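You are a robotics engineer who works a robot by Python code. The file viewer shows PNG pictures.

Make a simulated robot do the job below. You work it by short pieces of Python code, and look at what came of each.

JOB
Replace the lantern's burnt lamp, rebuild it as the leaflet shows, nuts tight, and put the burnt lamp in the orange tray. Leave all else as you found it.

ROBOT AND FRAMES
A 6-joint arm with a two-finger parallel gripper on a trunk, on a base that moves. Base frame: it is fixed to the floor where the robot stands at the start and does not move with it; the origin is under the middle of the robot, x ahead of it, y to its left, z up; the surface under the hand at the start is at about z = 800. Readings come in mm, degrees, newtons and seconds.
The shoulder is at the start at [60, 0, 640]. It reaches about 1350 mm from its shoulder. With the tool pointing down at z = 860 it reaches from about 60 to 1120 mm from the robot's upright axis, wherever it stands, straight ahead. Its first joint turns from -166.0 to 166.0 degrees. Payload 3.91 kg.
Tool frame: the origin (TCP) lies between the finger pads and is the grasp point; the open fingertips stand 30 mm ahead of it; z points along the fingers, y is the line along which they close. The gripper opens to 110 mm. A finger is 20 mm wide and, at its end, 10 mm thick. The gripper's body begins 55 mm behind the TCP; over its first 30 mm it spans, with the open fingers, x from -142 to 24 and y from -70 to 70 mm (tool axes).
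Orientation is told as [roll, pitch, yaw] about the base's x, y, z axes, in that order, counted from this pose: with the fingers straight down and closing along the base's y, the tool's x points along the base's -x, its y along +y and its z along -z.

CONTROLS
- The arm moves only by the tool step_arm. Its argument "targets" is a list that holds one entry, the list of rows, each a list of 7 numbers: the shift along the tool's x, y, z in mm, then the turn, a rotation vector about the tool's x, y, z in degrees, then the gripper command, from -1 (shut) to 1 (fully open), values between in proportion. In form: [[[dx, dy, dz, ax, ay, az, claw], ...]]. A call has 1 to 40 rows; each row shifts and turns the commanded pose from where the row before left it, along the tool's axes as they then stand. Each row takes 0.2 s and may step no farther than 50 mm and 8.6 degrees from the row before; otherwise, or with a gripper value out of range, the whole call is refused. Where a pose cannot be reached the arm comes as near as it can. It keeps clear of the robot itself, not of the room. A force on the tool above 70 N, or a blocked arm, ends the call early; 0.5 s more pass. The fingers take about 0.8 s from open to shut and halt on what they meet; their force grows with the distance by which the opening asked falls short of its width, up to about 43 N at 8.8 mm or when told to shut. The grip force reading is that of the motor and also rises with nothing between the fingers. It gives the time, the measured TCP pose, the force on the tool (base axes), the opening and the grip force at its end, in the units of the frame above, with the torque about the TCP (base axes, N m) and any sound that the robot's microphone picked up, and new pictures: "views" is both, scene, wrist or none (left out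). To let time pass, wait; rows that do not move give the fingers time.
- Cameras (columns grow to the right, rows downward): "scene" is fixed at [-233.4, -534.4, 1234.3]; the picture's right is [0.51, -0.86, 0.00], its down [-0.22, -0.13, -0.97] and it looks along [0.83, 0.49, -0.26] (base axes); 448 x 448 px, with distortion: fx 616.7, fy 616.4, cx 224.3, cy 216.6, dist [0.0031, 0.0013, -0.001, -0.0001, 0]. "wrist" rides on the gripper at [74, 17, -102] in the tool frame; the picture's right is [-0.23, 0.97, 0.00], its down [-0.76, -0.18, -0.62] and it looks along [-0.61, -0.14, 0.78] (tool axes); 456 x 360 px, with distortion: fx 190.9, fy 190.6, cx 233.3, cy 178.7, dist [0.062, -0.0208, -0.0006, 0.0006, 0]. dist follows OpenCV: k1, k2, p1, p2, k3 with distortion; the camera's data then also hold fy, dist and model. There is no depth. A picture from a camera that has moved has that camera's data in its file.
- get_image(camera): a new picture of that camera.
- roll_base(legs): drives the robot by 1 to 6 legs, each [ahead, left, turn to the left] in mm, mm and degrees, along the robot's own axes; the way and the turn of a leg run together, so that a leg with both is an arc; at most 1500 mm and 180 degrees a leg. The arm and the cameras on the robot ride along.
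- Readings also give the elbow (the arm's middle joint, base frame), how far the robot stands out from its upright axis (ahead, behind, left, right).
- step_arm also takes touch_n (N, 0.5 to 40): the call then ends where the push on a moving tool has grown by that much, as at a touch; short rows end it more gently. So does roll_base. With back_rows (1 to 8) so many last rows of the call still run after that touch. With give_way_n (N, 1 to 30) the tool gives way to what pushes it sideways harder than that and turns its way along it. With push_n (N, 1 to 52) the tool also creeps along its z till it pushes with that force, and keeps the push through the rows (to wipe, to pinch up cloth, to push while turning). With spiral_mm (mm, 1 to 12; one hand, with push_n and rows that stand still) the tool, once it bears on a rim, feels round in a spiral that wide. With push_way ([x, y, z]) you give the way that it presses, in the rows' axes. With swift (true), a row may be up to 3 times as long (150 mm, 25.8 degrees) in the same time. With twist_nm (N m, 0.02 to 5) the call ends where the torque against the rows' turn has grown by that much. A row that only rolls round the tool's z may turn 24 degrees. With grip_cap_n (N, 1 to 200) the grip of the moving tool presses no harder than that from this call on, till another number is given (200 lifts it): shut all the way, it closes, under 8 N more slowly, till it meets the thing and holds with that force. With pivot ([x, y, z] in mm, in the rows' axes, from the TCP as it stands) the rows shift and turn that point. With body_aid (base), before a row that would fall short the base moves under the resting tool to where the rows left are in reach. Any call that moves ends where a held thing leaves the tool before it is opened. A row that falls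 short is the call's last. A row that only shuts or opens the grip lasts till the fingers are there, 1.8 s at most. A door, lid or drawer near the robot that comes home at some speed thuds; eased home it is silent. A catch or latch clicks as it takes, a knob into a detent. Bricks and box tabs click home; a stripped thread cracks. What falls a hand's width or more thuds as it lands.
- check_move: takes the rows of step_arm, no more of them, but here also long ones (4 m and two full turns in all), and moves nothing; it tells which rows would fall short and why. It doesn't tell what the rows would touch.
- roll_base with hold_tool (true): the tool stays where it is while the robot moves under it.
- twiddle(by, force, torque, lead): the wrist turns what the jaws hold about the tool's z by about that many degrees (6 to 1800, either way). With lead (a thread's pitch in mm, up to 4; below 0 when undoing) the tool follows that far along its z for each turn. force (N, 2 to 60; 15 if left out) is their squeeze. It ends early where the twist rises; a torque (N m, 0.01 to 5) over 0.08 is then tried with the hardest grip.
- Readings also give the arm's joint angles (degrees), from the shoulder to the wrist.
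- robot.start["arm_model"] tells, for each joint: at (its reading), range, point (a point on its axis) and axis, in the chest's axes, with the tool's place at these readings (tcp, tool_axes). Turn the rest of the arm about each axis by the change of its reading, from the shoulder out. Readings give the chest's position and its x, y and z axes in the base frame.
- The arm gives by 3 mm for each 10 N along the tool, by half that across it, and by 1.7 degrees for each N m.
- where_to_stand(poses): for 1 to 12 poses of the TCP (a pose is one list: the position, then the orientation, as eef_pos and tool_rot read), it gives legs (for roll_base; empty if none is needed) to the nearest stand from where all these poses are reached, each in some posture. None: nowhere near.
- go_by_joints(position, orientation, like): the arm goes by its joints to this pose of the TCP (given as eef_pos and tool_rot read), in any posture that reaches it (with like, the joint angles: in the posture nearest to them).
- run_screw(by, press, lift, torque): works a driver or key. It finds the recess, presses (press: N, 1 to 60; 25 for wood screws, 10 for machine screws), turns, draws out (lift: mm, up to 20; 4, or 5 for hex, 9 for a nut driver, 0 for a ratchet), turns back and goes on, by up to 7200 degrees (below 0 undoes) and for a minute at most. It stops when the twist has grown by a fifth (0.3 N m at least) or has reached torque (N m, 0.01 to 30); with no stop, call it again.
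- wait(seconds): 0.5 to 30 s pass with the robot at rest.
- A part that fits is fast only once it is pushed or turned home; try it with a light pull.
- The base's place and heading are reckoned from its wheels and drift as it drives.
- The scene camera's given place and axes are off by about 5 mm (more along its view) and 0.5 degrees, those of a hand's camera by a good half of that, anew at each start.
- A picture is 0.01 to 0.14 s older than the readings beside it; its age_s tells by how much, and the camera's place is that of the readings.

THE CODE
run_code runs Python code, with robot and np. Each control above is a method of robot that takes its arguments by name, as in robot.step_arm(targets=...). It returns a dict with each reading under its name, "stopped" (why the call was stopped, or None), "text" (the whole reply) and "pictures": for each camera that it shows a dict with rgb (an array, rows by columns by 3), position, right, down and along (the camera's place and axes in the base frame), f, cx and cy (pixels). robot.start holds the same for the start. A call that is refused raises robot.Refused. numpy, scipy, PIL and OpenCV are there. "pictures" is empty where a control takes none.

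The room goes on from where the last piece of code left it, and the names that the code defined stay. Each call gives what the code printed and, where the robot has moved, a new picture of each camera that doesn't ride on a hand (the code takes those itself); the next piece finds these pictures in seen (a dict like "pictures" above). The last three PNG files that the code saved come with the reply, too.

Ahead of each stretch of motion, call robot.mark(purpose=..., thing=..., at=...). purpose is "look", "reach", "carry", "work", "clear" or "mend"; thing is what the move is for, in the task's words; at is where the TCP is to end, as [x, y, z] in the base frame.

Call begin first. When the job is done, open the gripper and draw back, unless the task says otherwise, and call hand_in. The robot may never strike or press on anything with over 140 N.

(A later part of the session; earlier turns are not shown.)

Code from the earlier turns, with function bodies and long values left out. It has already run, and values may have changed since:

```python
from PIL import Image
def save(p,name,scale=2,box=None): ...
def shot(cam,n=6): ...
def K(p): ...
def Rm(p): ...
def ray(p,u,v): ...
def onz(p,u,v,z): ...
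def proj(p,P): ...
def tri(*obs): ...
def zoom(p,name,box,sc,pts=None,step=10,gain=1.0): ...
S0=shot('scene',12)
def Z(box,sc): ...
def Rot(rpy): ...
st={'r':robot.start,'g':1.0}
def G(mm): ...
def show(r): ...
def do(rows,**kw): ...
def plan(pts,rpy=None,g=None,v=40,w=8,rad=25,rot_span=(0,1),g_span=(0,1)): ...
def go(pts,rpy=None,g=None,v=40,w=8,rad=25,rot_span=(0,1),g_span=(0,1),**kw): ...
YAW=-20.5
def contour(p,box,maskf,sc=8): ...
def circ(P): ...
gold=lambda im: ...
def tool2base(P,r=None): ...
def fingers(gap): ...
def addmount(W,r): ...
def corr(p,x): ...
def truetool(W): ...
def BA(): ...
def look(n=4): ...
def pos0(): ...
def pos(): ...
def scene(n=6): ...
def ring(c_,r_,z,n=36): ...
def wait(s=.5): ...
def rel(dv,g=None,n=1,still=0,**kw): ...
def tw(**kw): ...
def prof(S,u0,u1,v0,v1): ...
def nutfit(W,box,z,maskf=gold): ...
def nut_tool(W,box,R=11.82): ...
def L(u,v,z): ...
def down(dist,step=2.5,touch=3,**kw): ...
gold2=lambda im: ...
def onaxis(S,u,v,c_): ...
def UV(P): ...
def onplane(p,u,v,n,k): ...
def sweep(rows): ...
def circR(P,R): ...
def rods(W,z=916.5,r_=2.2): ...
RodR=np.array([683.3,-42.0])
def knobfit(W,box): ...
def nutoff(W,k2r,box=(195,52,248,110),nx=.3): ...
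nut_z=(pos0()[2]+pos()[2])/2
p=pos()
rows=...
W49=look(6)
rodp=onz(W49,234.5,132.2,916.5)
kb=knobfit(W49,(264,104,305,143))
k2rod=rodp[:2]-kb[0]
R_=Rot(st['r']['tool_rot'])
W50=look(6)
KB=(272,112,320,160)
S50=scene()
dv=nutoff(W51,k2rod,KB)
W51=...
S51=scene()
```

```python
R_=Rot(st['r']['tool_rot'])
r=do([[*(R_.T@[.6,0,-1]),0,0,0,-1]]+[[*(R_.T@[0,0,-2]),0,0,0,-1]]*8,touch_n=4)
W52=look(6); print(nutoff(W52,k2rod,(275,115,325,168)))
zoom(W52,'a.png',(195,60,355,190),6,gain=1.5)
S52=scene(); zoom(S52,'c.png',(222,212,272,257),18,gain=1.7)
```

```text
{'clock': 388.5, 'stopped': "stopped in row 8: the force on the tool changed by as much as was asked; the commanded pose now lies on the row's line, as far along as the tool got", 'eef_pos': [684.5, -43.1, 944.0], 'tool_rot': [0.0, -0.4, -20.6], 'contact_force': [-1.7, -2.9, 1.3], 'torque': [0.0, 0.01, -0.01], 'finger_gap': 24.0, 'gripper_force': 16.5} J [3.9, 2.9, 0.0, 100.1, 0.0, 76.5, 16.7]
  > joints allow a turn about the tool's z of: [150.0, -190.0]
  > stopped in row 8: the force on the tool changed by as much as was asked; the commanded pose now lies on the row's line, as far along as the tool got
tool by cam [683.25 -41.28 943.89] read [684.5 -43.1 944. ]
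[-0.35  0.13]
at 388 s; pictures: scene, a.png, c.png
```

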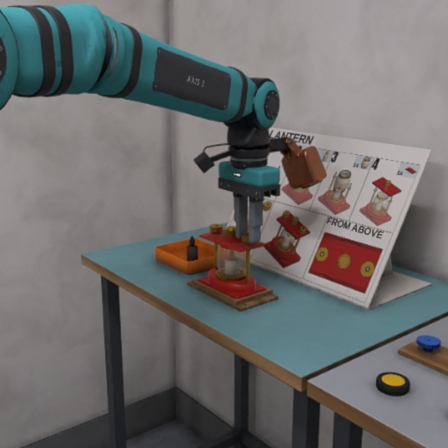

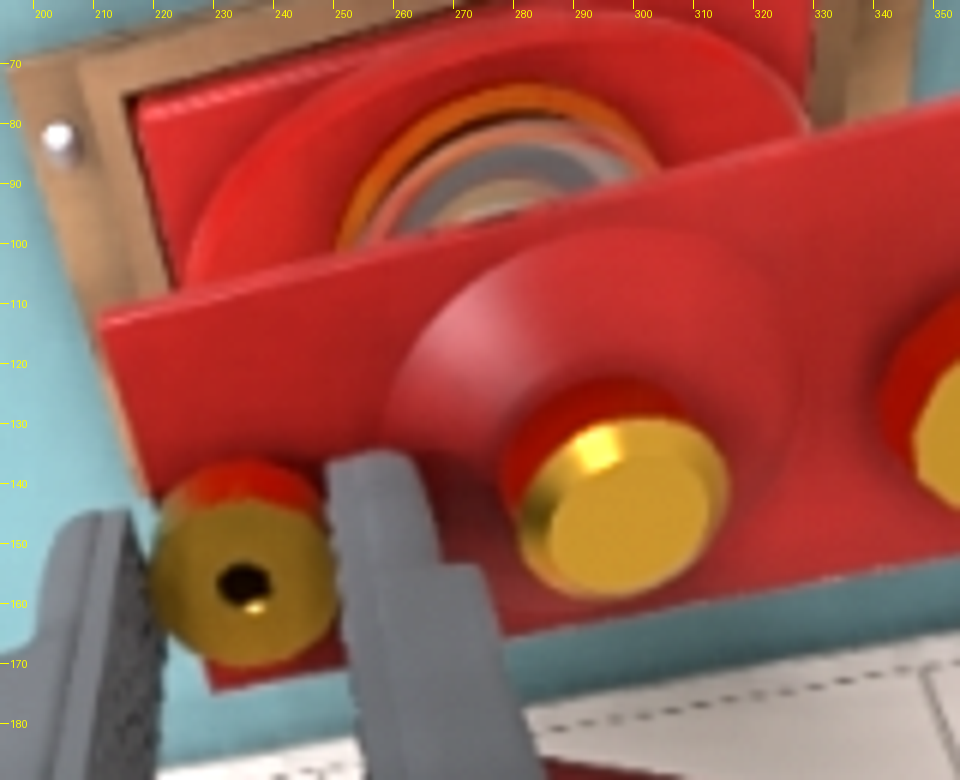

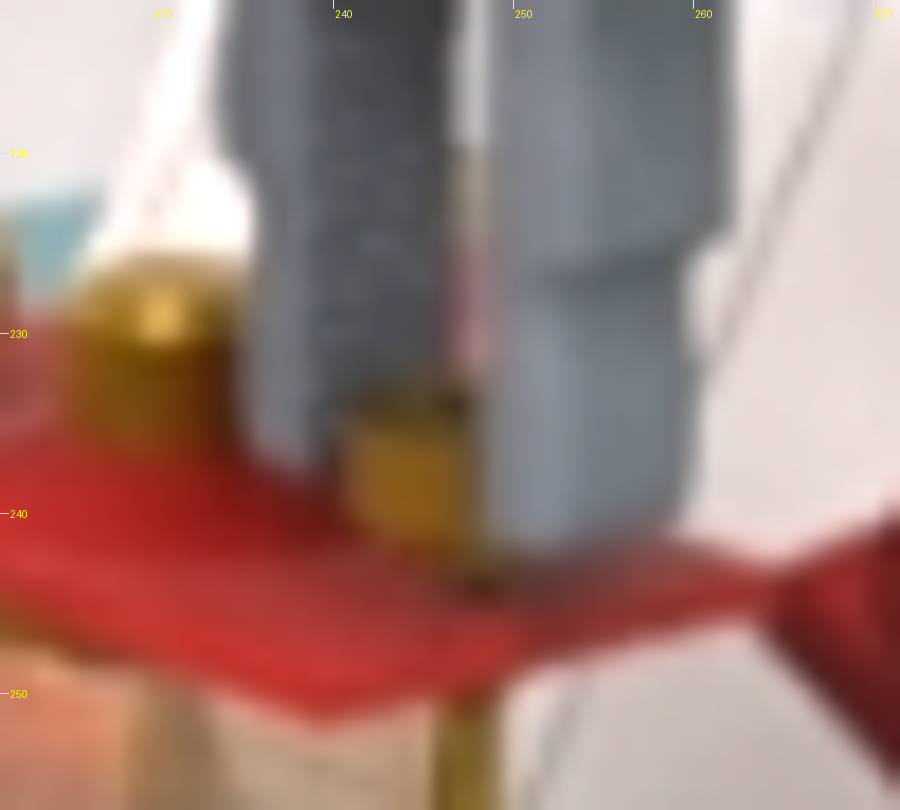

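```python
robot.mark(purpose='work',thing='right nut',at=[*RodR,940])
r=tw(by=1800,force=15,torque=0.4,lead=1.0)
W53=look(6); zoom(W53,'a.png',(190,115,280,195),10,ring(W53['tp'],12,918.3),gain=1.5)
S53=scene(); zoom(S53,'c.png',(222,212,272,257),18,gain=1.7); zoom(S0,'b.png',(222,212,272,257),18,gain=1.7)
```

```text
{'clock': 446.6, 'stopped': None, 'eef_pos': [683.7, -42.2, 939.5], 'tool_rot': [0.5, 0.0, -150.8], 'contact_force': [0.8, -0.2, -0.1], 'torque': [0.01, -0.02, 0.03], 'finger_gap': 37.8, 'gripper_force': 0.1} J [3.8, 2.9, 0.0, 100.5, -0.3, 76.1, 147.1]
  > mean force: [0.59, -0.48, 0.58]
  > fingers rolled: 1390.0
  > strokes: 9
tool by cam [682.72 -41.54 941.75] read [683.7 -42.2 939.5]
at 447 s; pictures: scene, a.png, c.png, b.png
```

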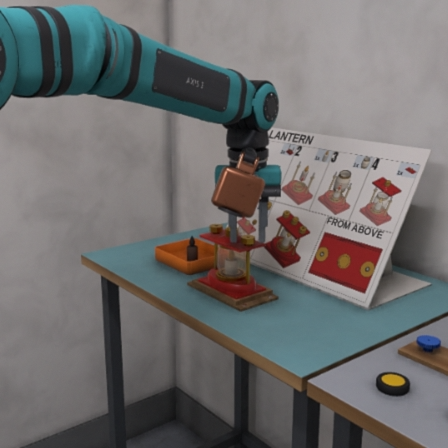

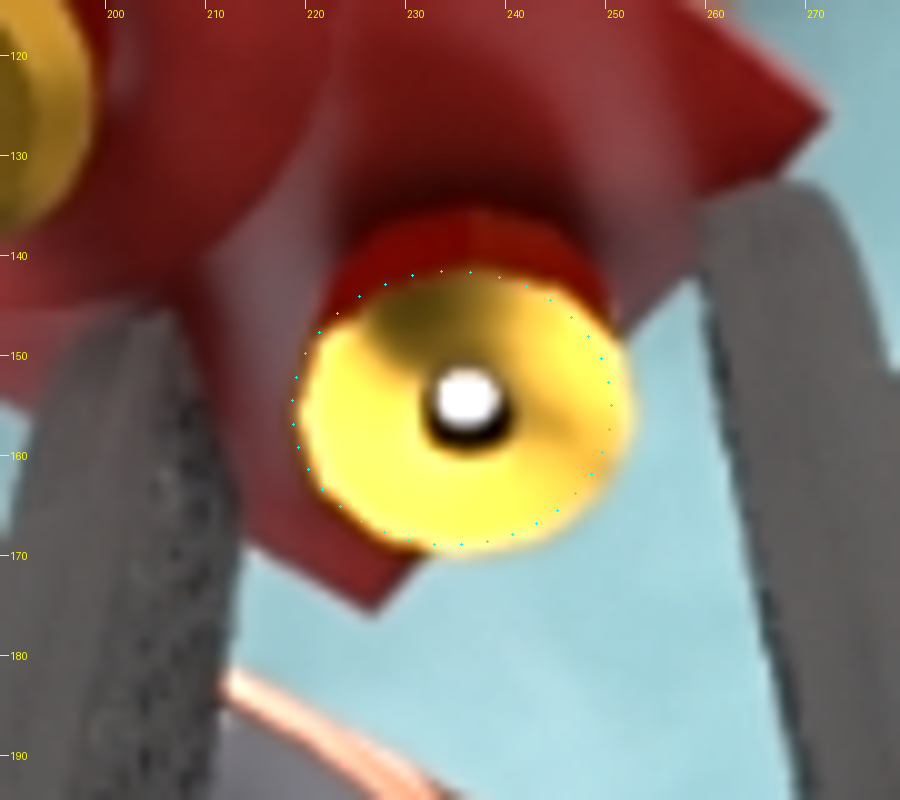

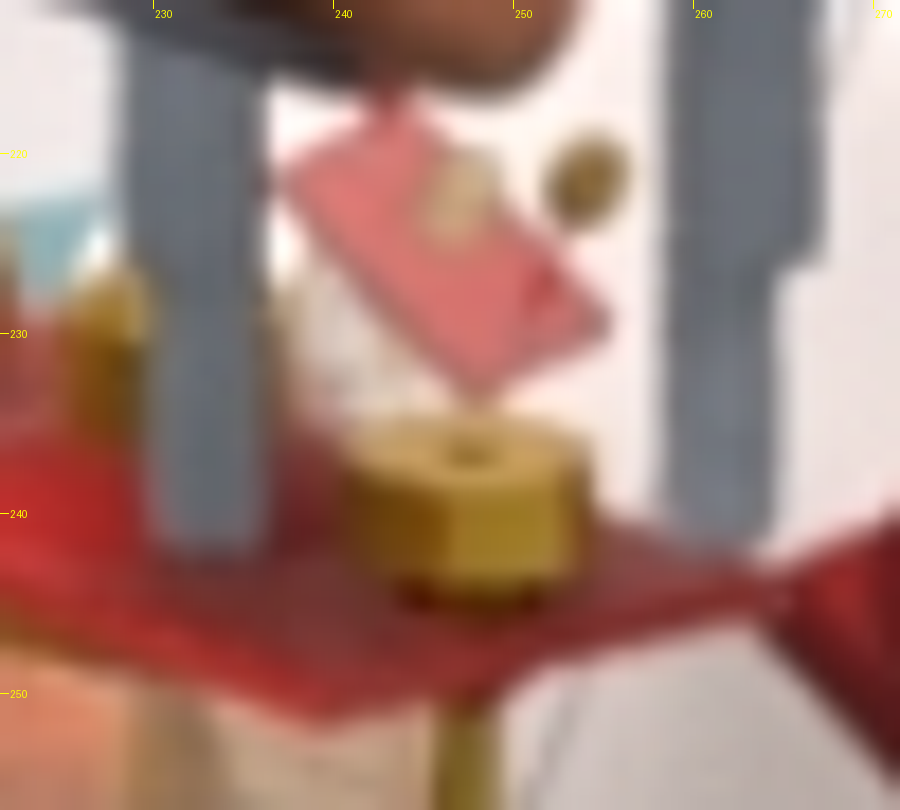

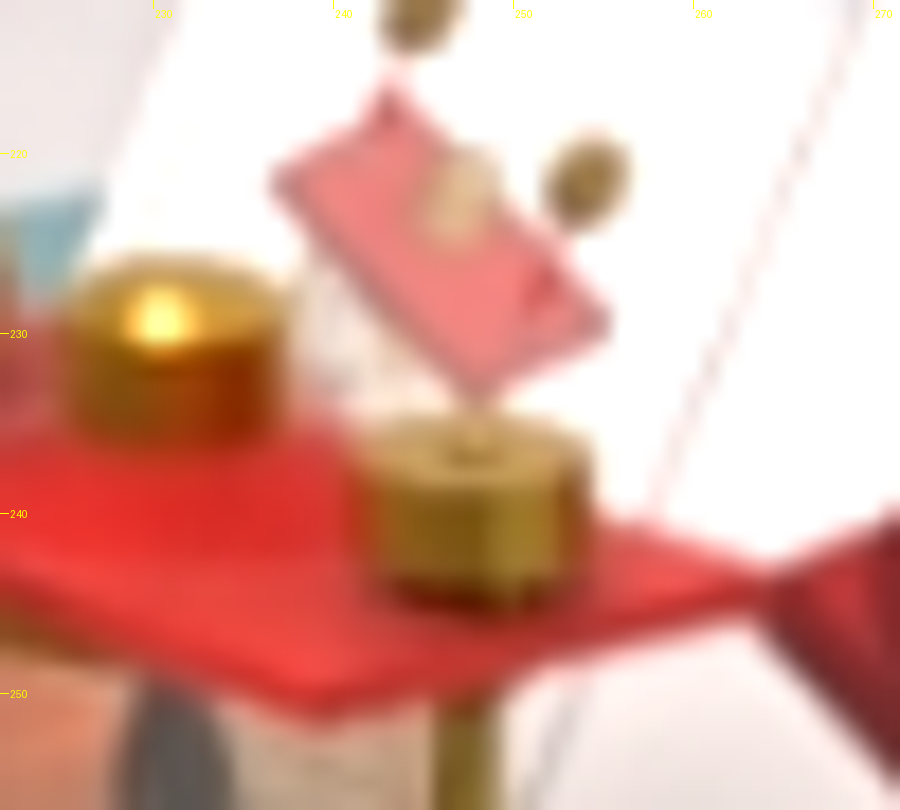

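```python
r=tw(by=720,force=15,torque=0.4,lead=1.0)
W54=look(6); save(W54,'w.png',2.5)
S54=scene(); zoom(S54,'c.png',(195,205,275,305),9,gain=1.6)
```

```text
{'clock': 473.9, 'stopped': 'the twist at the wrist rose to the torque asked for', 'eef_pos': [684.0, -44.7, 939.7], 'tool_rot': [0.1, 0.2, -43.7], 'contact_force': [-0.2, -0.3, 0.5], 'torque': [0.0, -0.02, 0.01], 'finger_gap': 37.9, 'gripper_force': 0.0} J [4.1, 3.2, 0.0, 100.3, 0.1, 76.4, 39.5]
  > mean force: [0.44, 0.58, 0.36]
  > fingers rolled: 130.0
  > strokes: 5
  > stopped: the twist at the wrist rose to the torque asked for
tool by cam [684.56 -43.93 939.91] read [684.  -44.7 939.7]
at 474 s; pictures: scene, w.png, c.png
```

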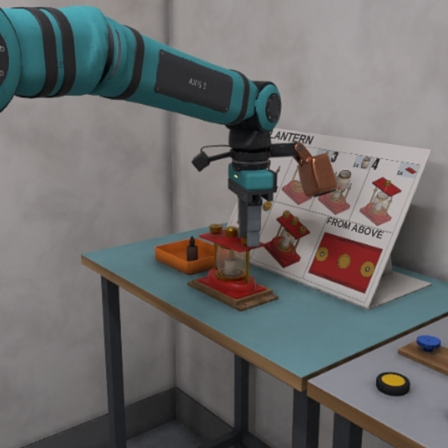

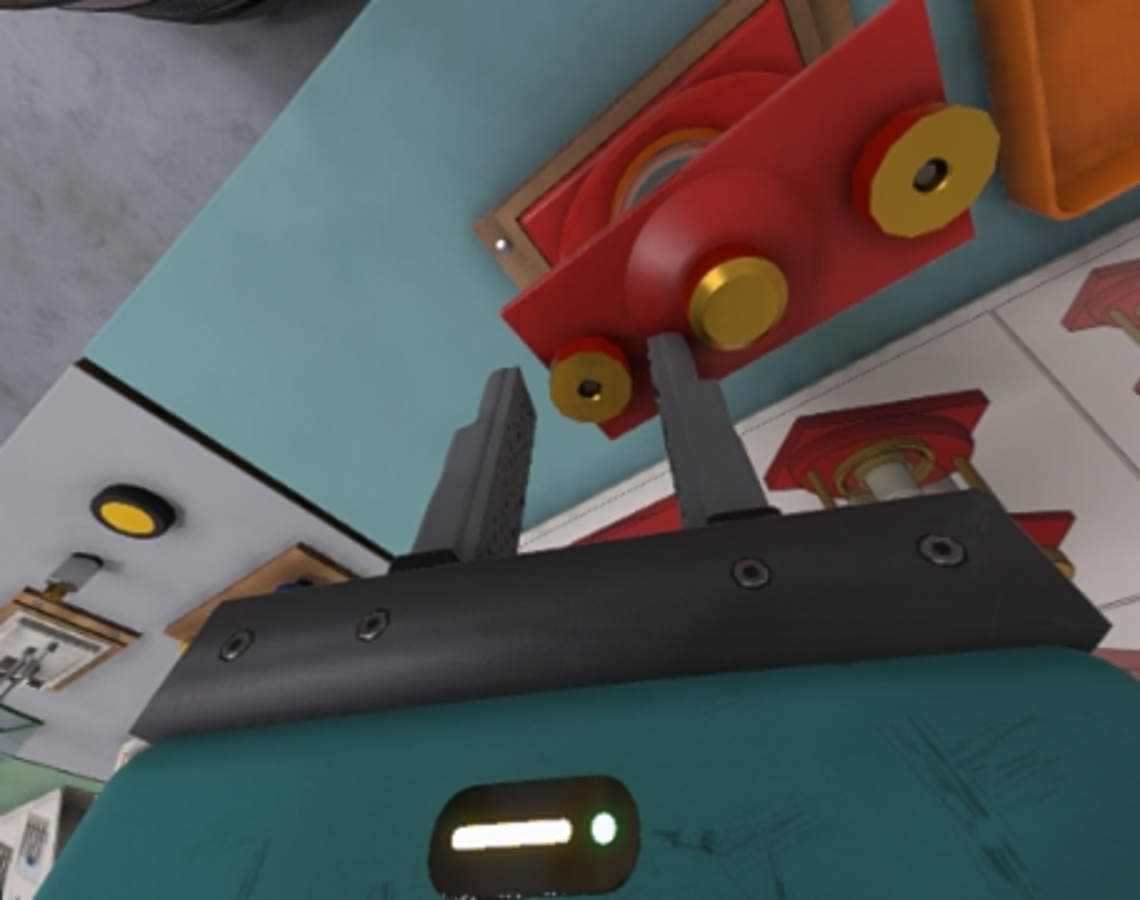

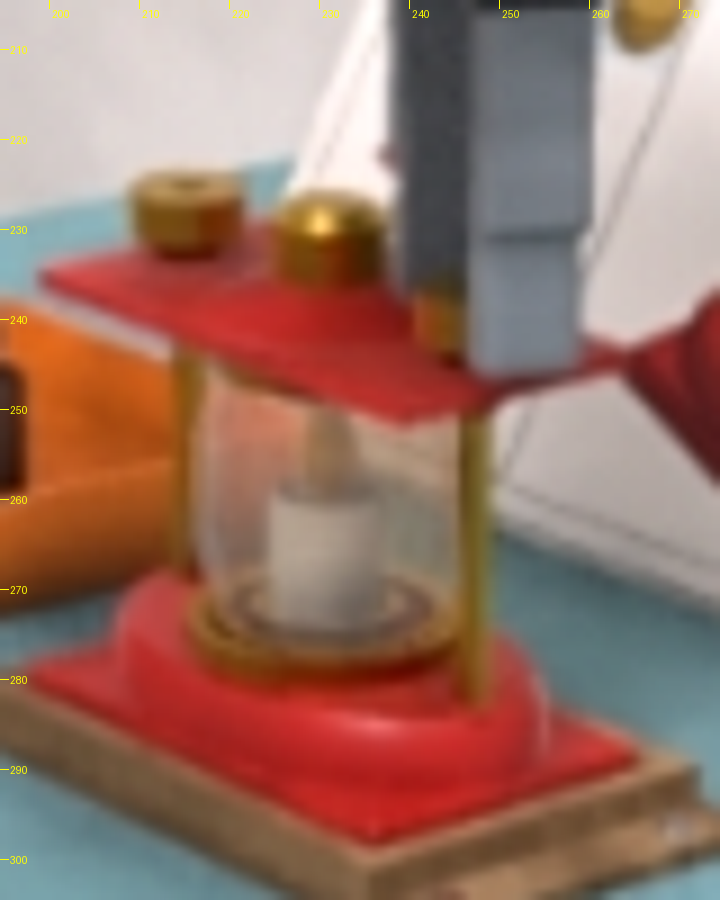

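```python
robot.mark(purpose='clear',thing='lantern',at=[590,-10,1040])
p=pos()
go([[p[0],p[1],1010],[590,-10,1040]],[0,0,YAW],g=1,g_span=(.25,1),rot_span=(.25,1),rad=30)
W55=look(8); S55=scene(12)
zoom(S55,'a.png',(150,210,290,320),8,gain=1.4); save(W55,'w.png',2.5)
for S_ in (S0,S53,S55): print(prof(S_,244,251,233,249), prof(S_,212,219,221,236))
dif=np.abs(S55['rgb'].astype(float)-S0['rgb'].astype(float)); Image.fromarray(np.clip(dif*4,0,255).astype(np.uint8)).resize((896,896)).save('d.png')
```

```text
{'clock': 475.6, 'stopped': None, 'eef_pos': [590.0, -9.7, 1041.5], 'tool_rot': [-0.2, -0.3, -20.3], 'contact_force': [-0.5, -0.2, -0.5], 'torque': [0.03, 0.01, 0.02], 'finger_gap': 110.2, 'gripper_force': 0.0} J [1.0, -6.6, 0.0, 100.0, -0.1, 86.4, 19.4]
  > joints allow a turn about the tool's z of: [150.0, -190.0]
tool by cam [ 589.99   -8.71 1042.7 ] read [ 590.    -9.7 1041.5]
[107.86 119.14 101.    91.    85.43  86.43  63.14  55.    55.71  55.71
  53.29  34.71  21.71  28.71  32.29  34.43] [136.29 136.   128.14  99.86  80.    83.71  66.57  44.57  39.71  40.14
  38.71  26.43  17.43  33.14  37.57]
[ 94.29 105.    95.57  86.29  82.57  83.86  65.    57.57  58.29  59.14
  57.86  37.43  21.43  24.43  26.43  28.  ] [136.   136.43 129.57  99.71  77.86  83.86  67.14  45.71  40.43  41.43
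  40.    27.57  17.86  32.14  36.57]
[ 90.71 103.    98.    90.    84.43  87.43  68.14  61.43  61.57  62.43
  60.43  38.86  18.86  25.    30.43  32.86] [136.   136.   128.43  99.    78.71  84.14  67.86  45.14  39.86  40.71
  38.86  26.29  16.86  30.43  35.  ]
at 476 s; pictures: scene, a.png, w.png, d.png
```

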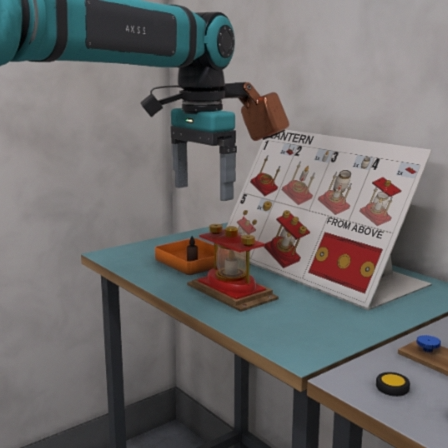

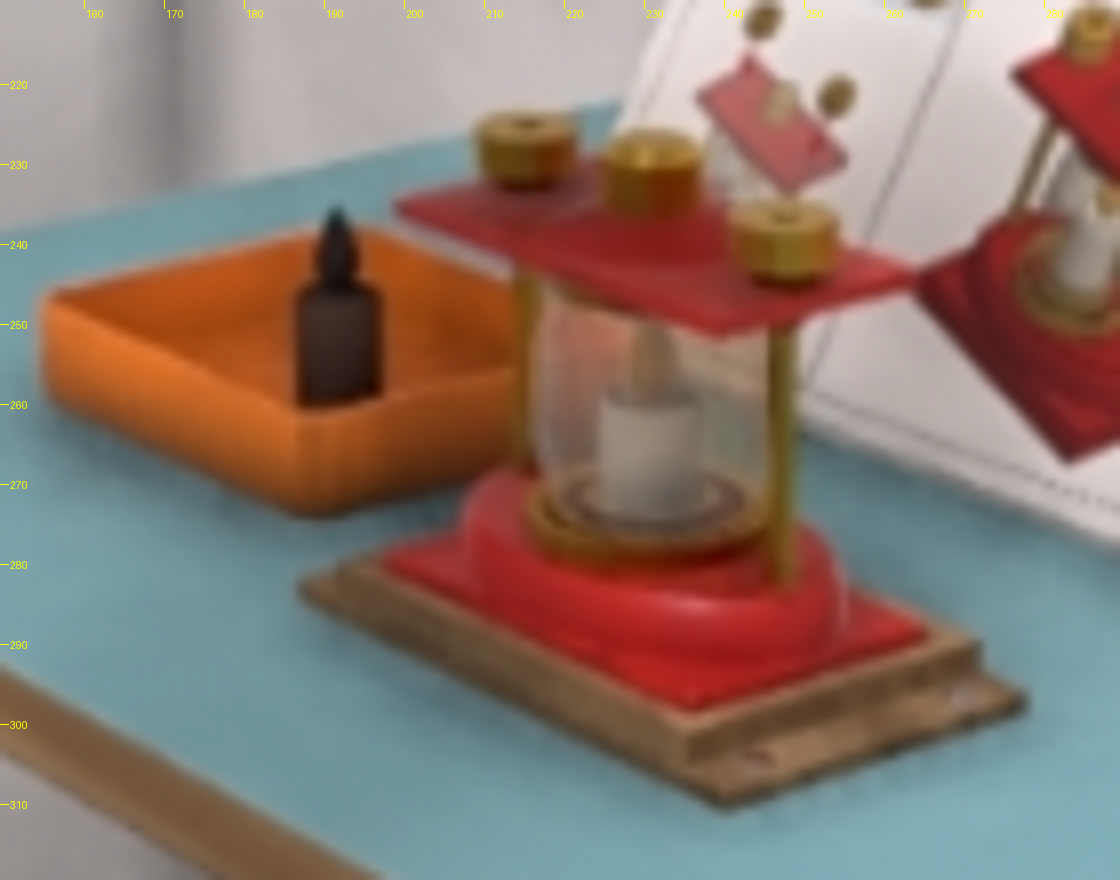

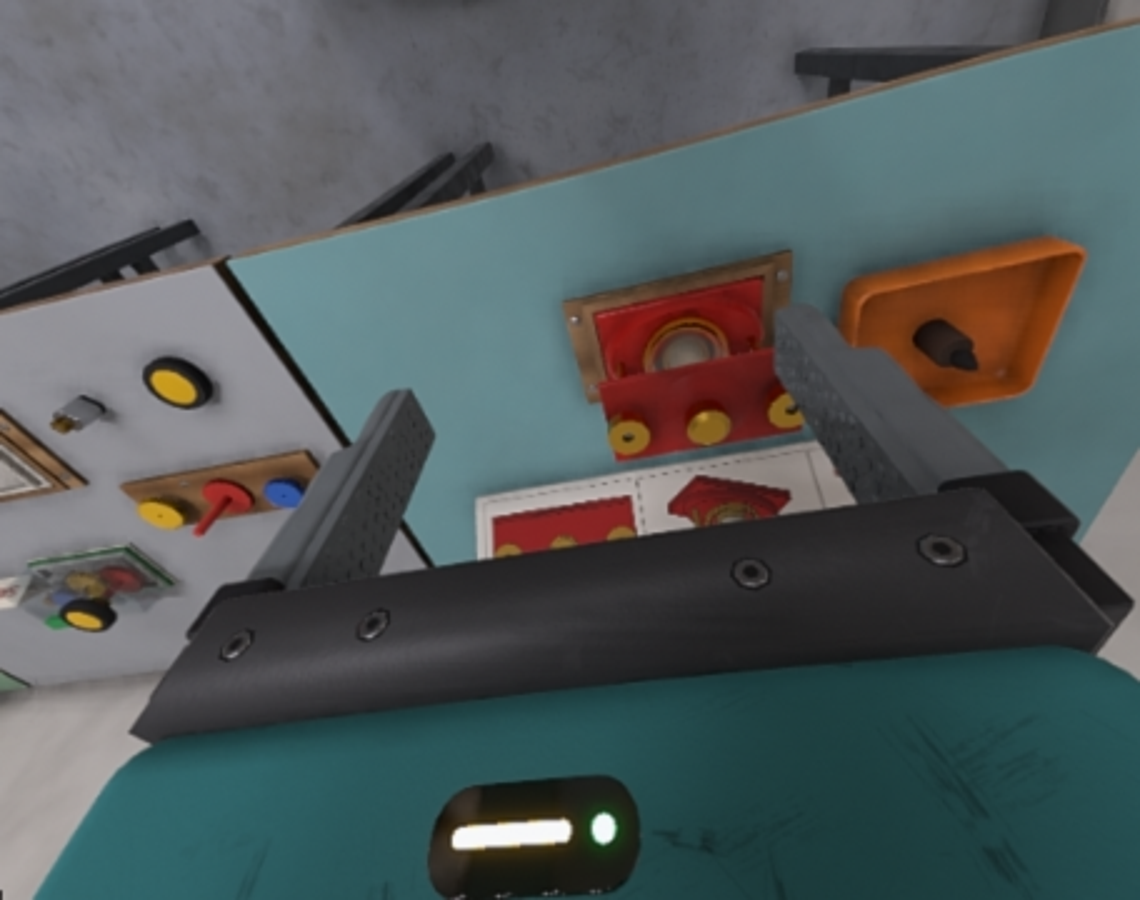

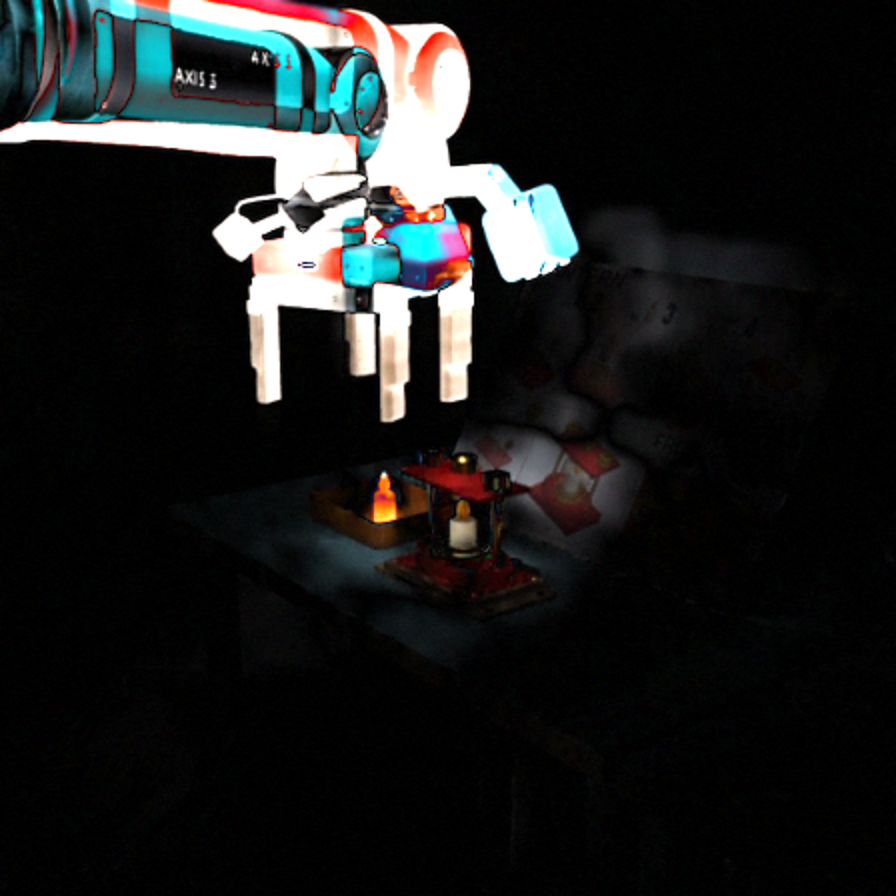

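Request:
hand_in()

```text
Handed in.
```

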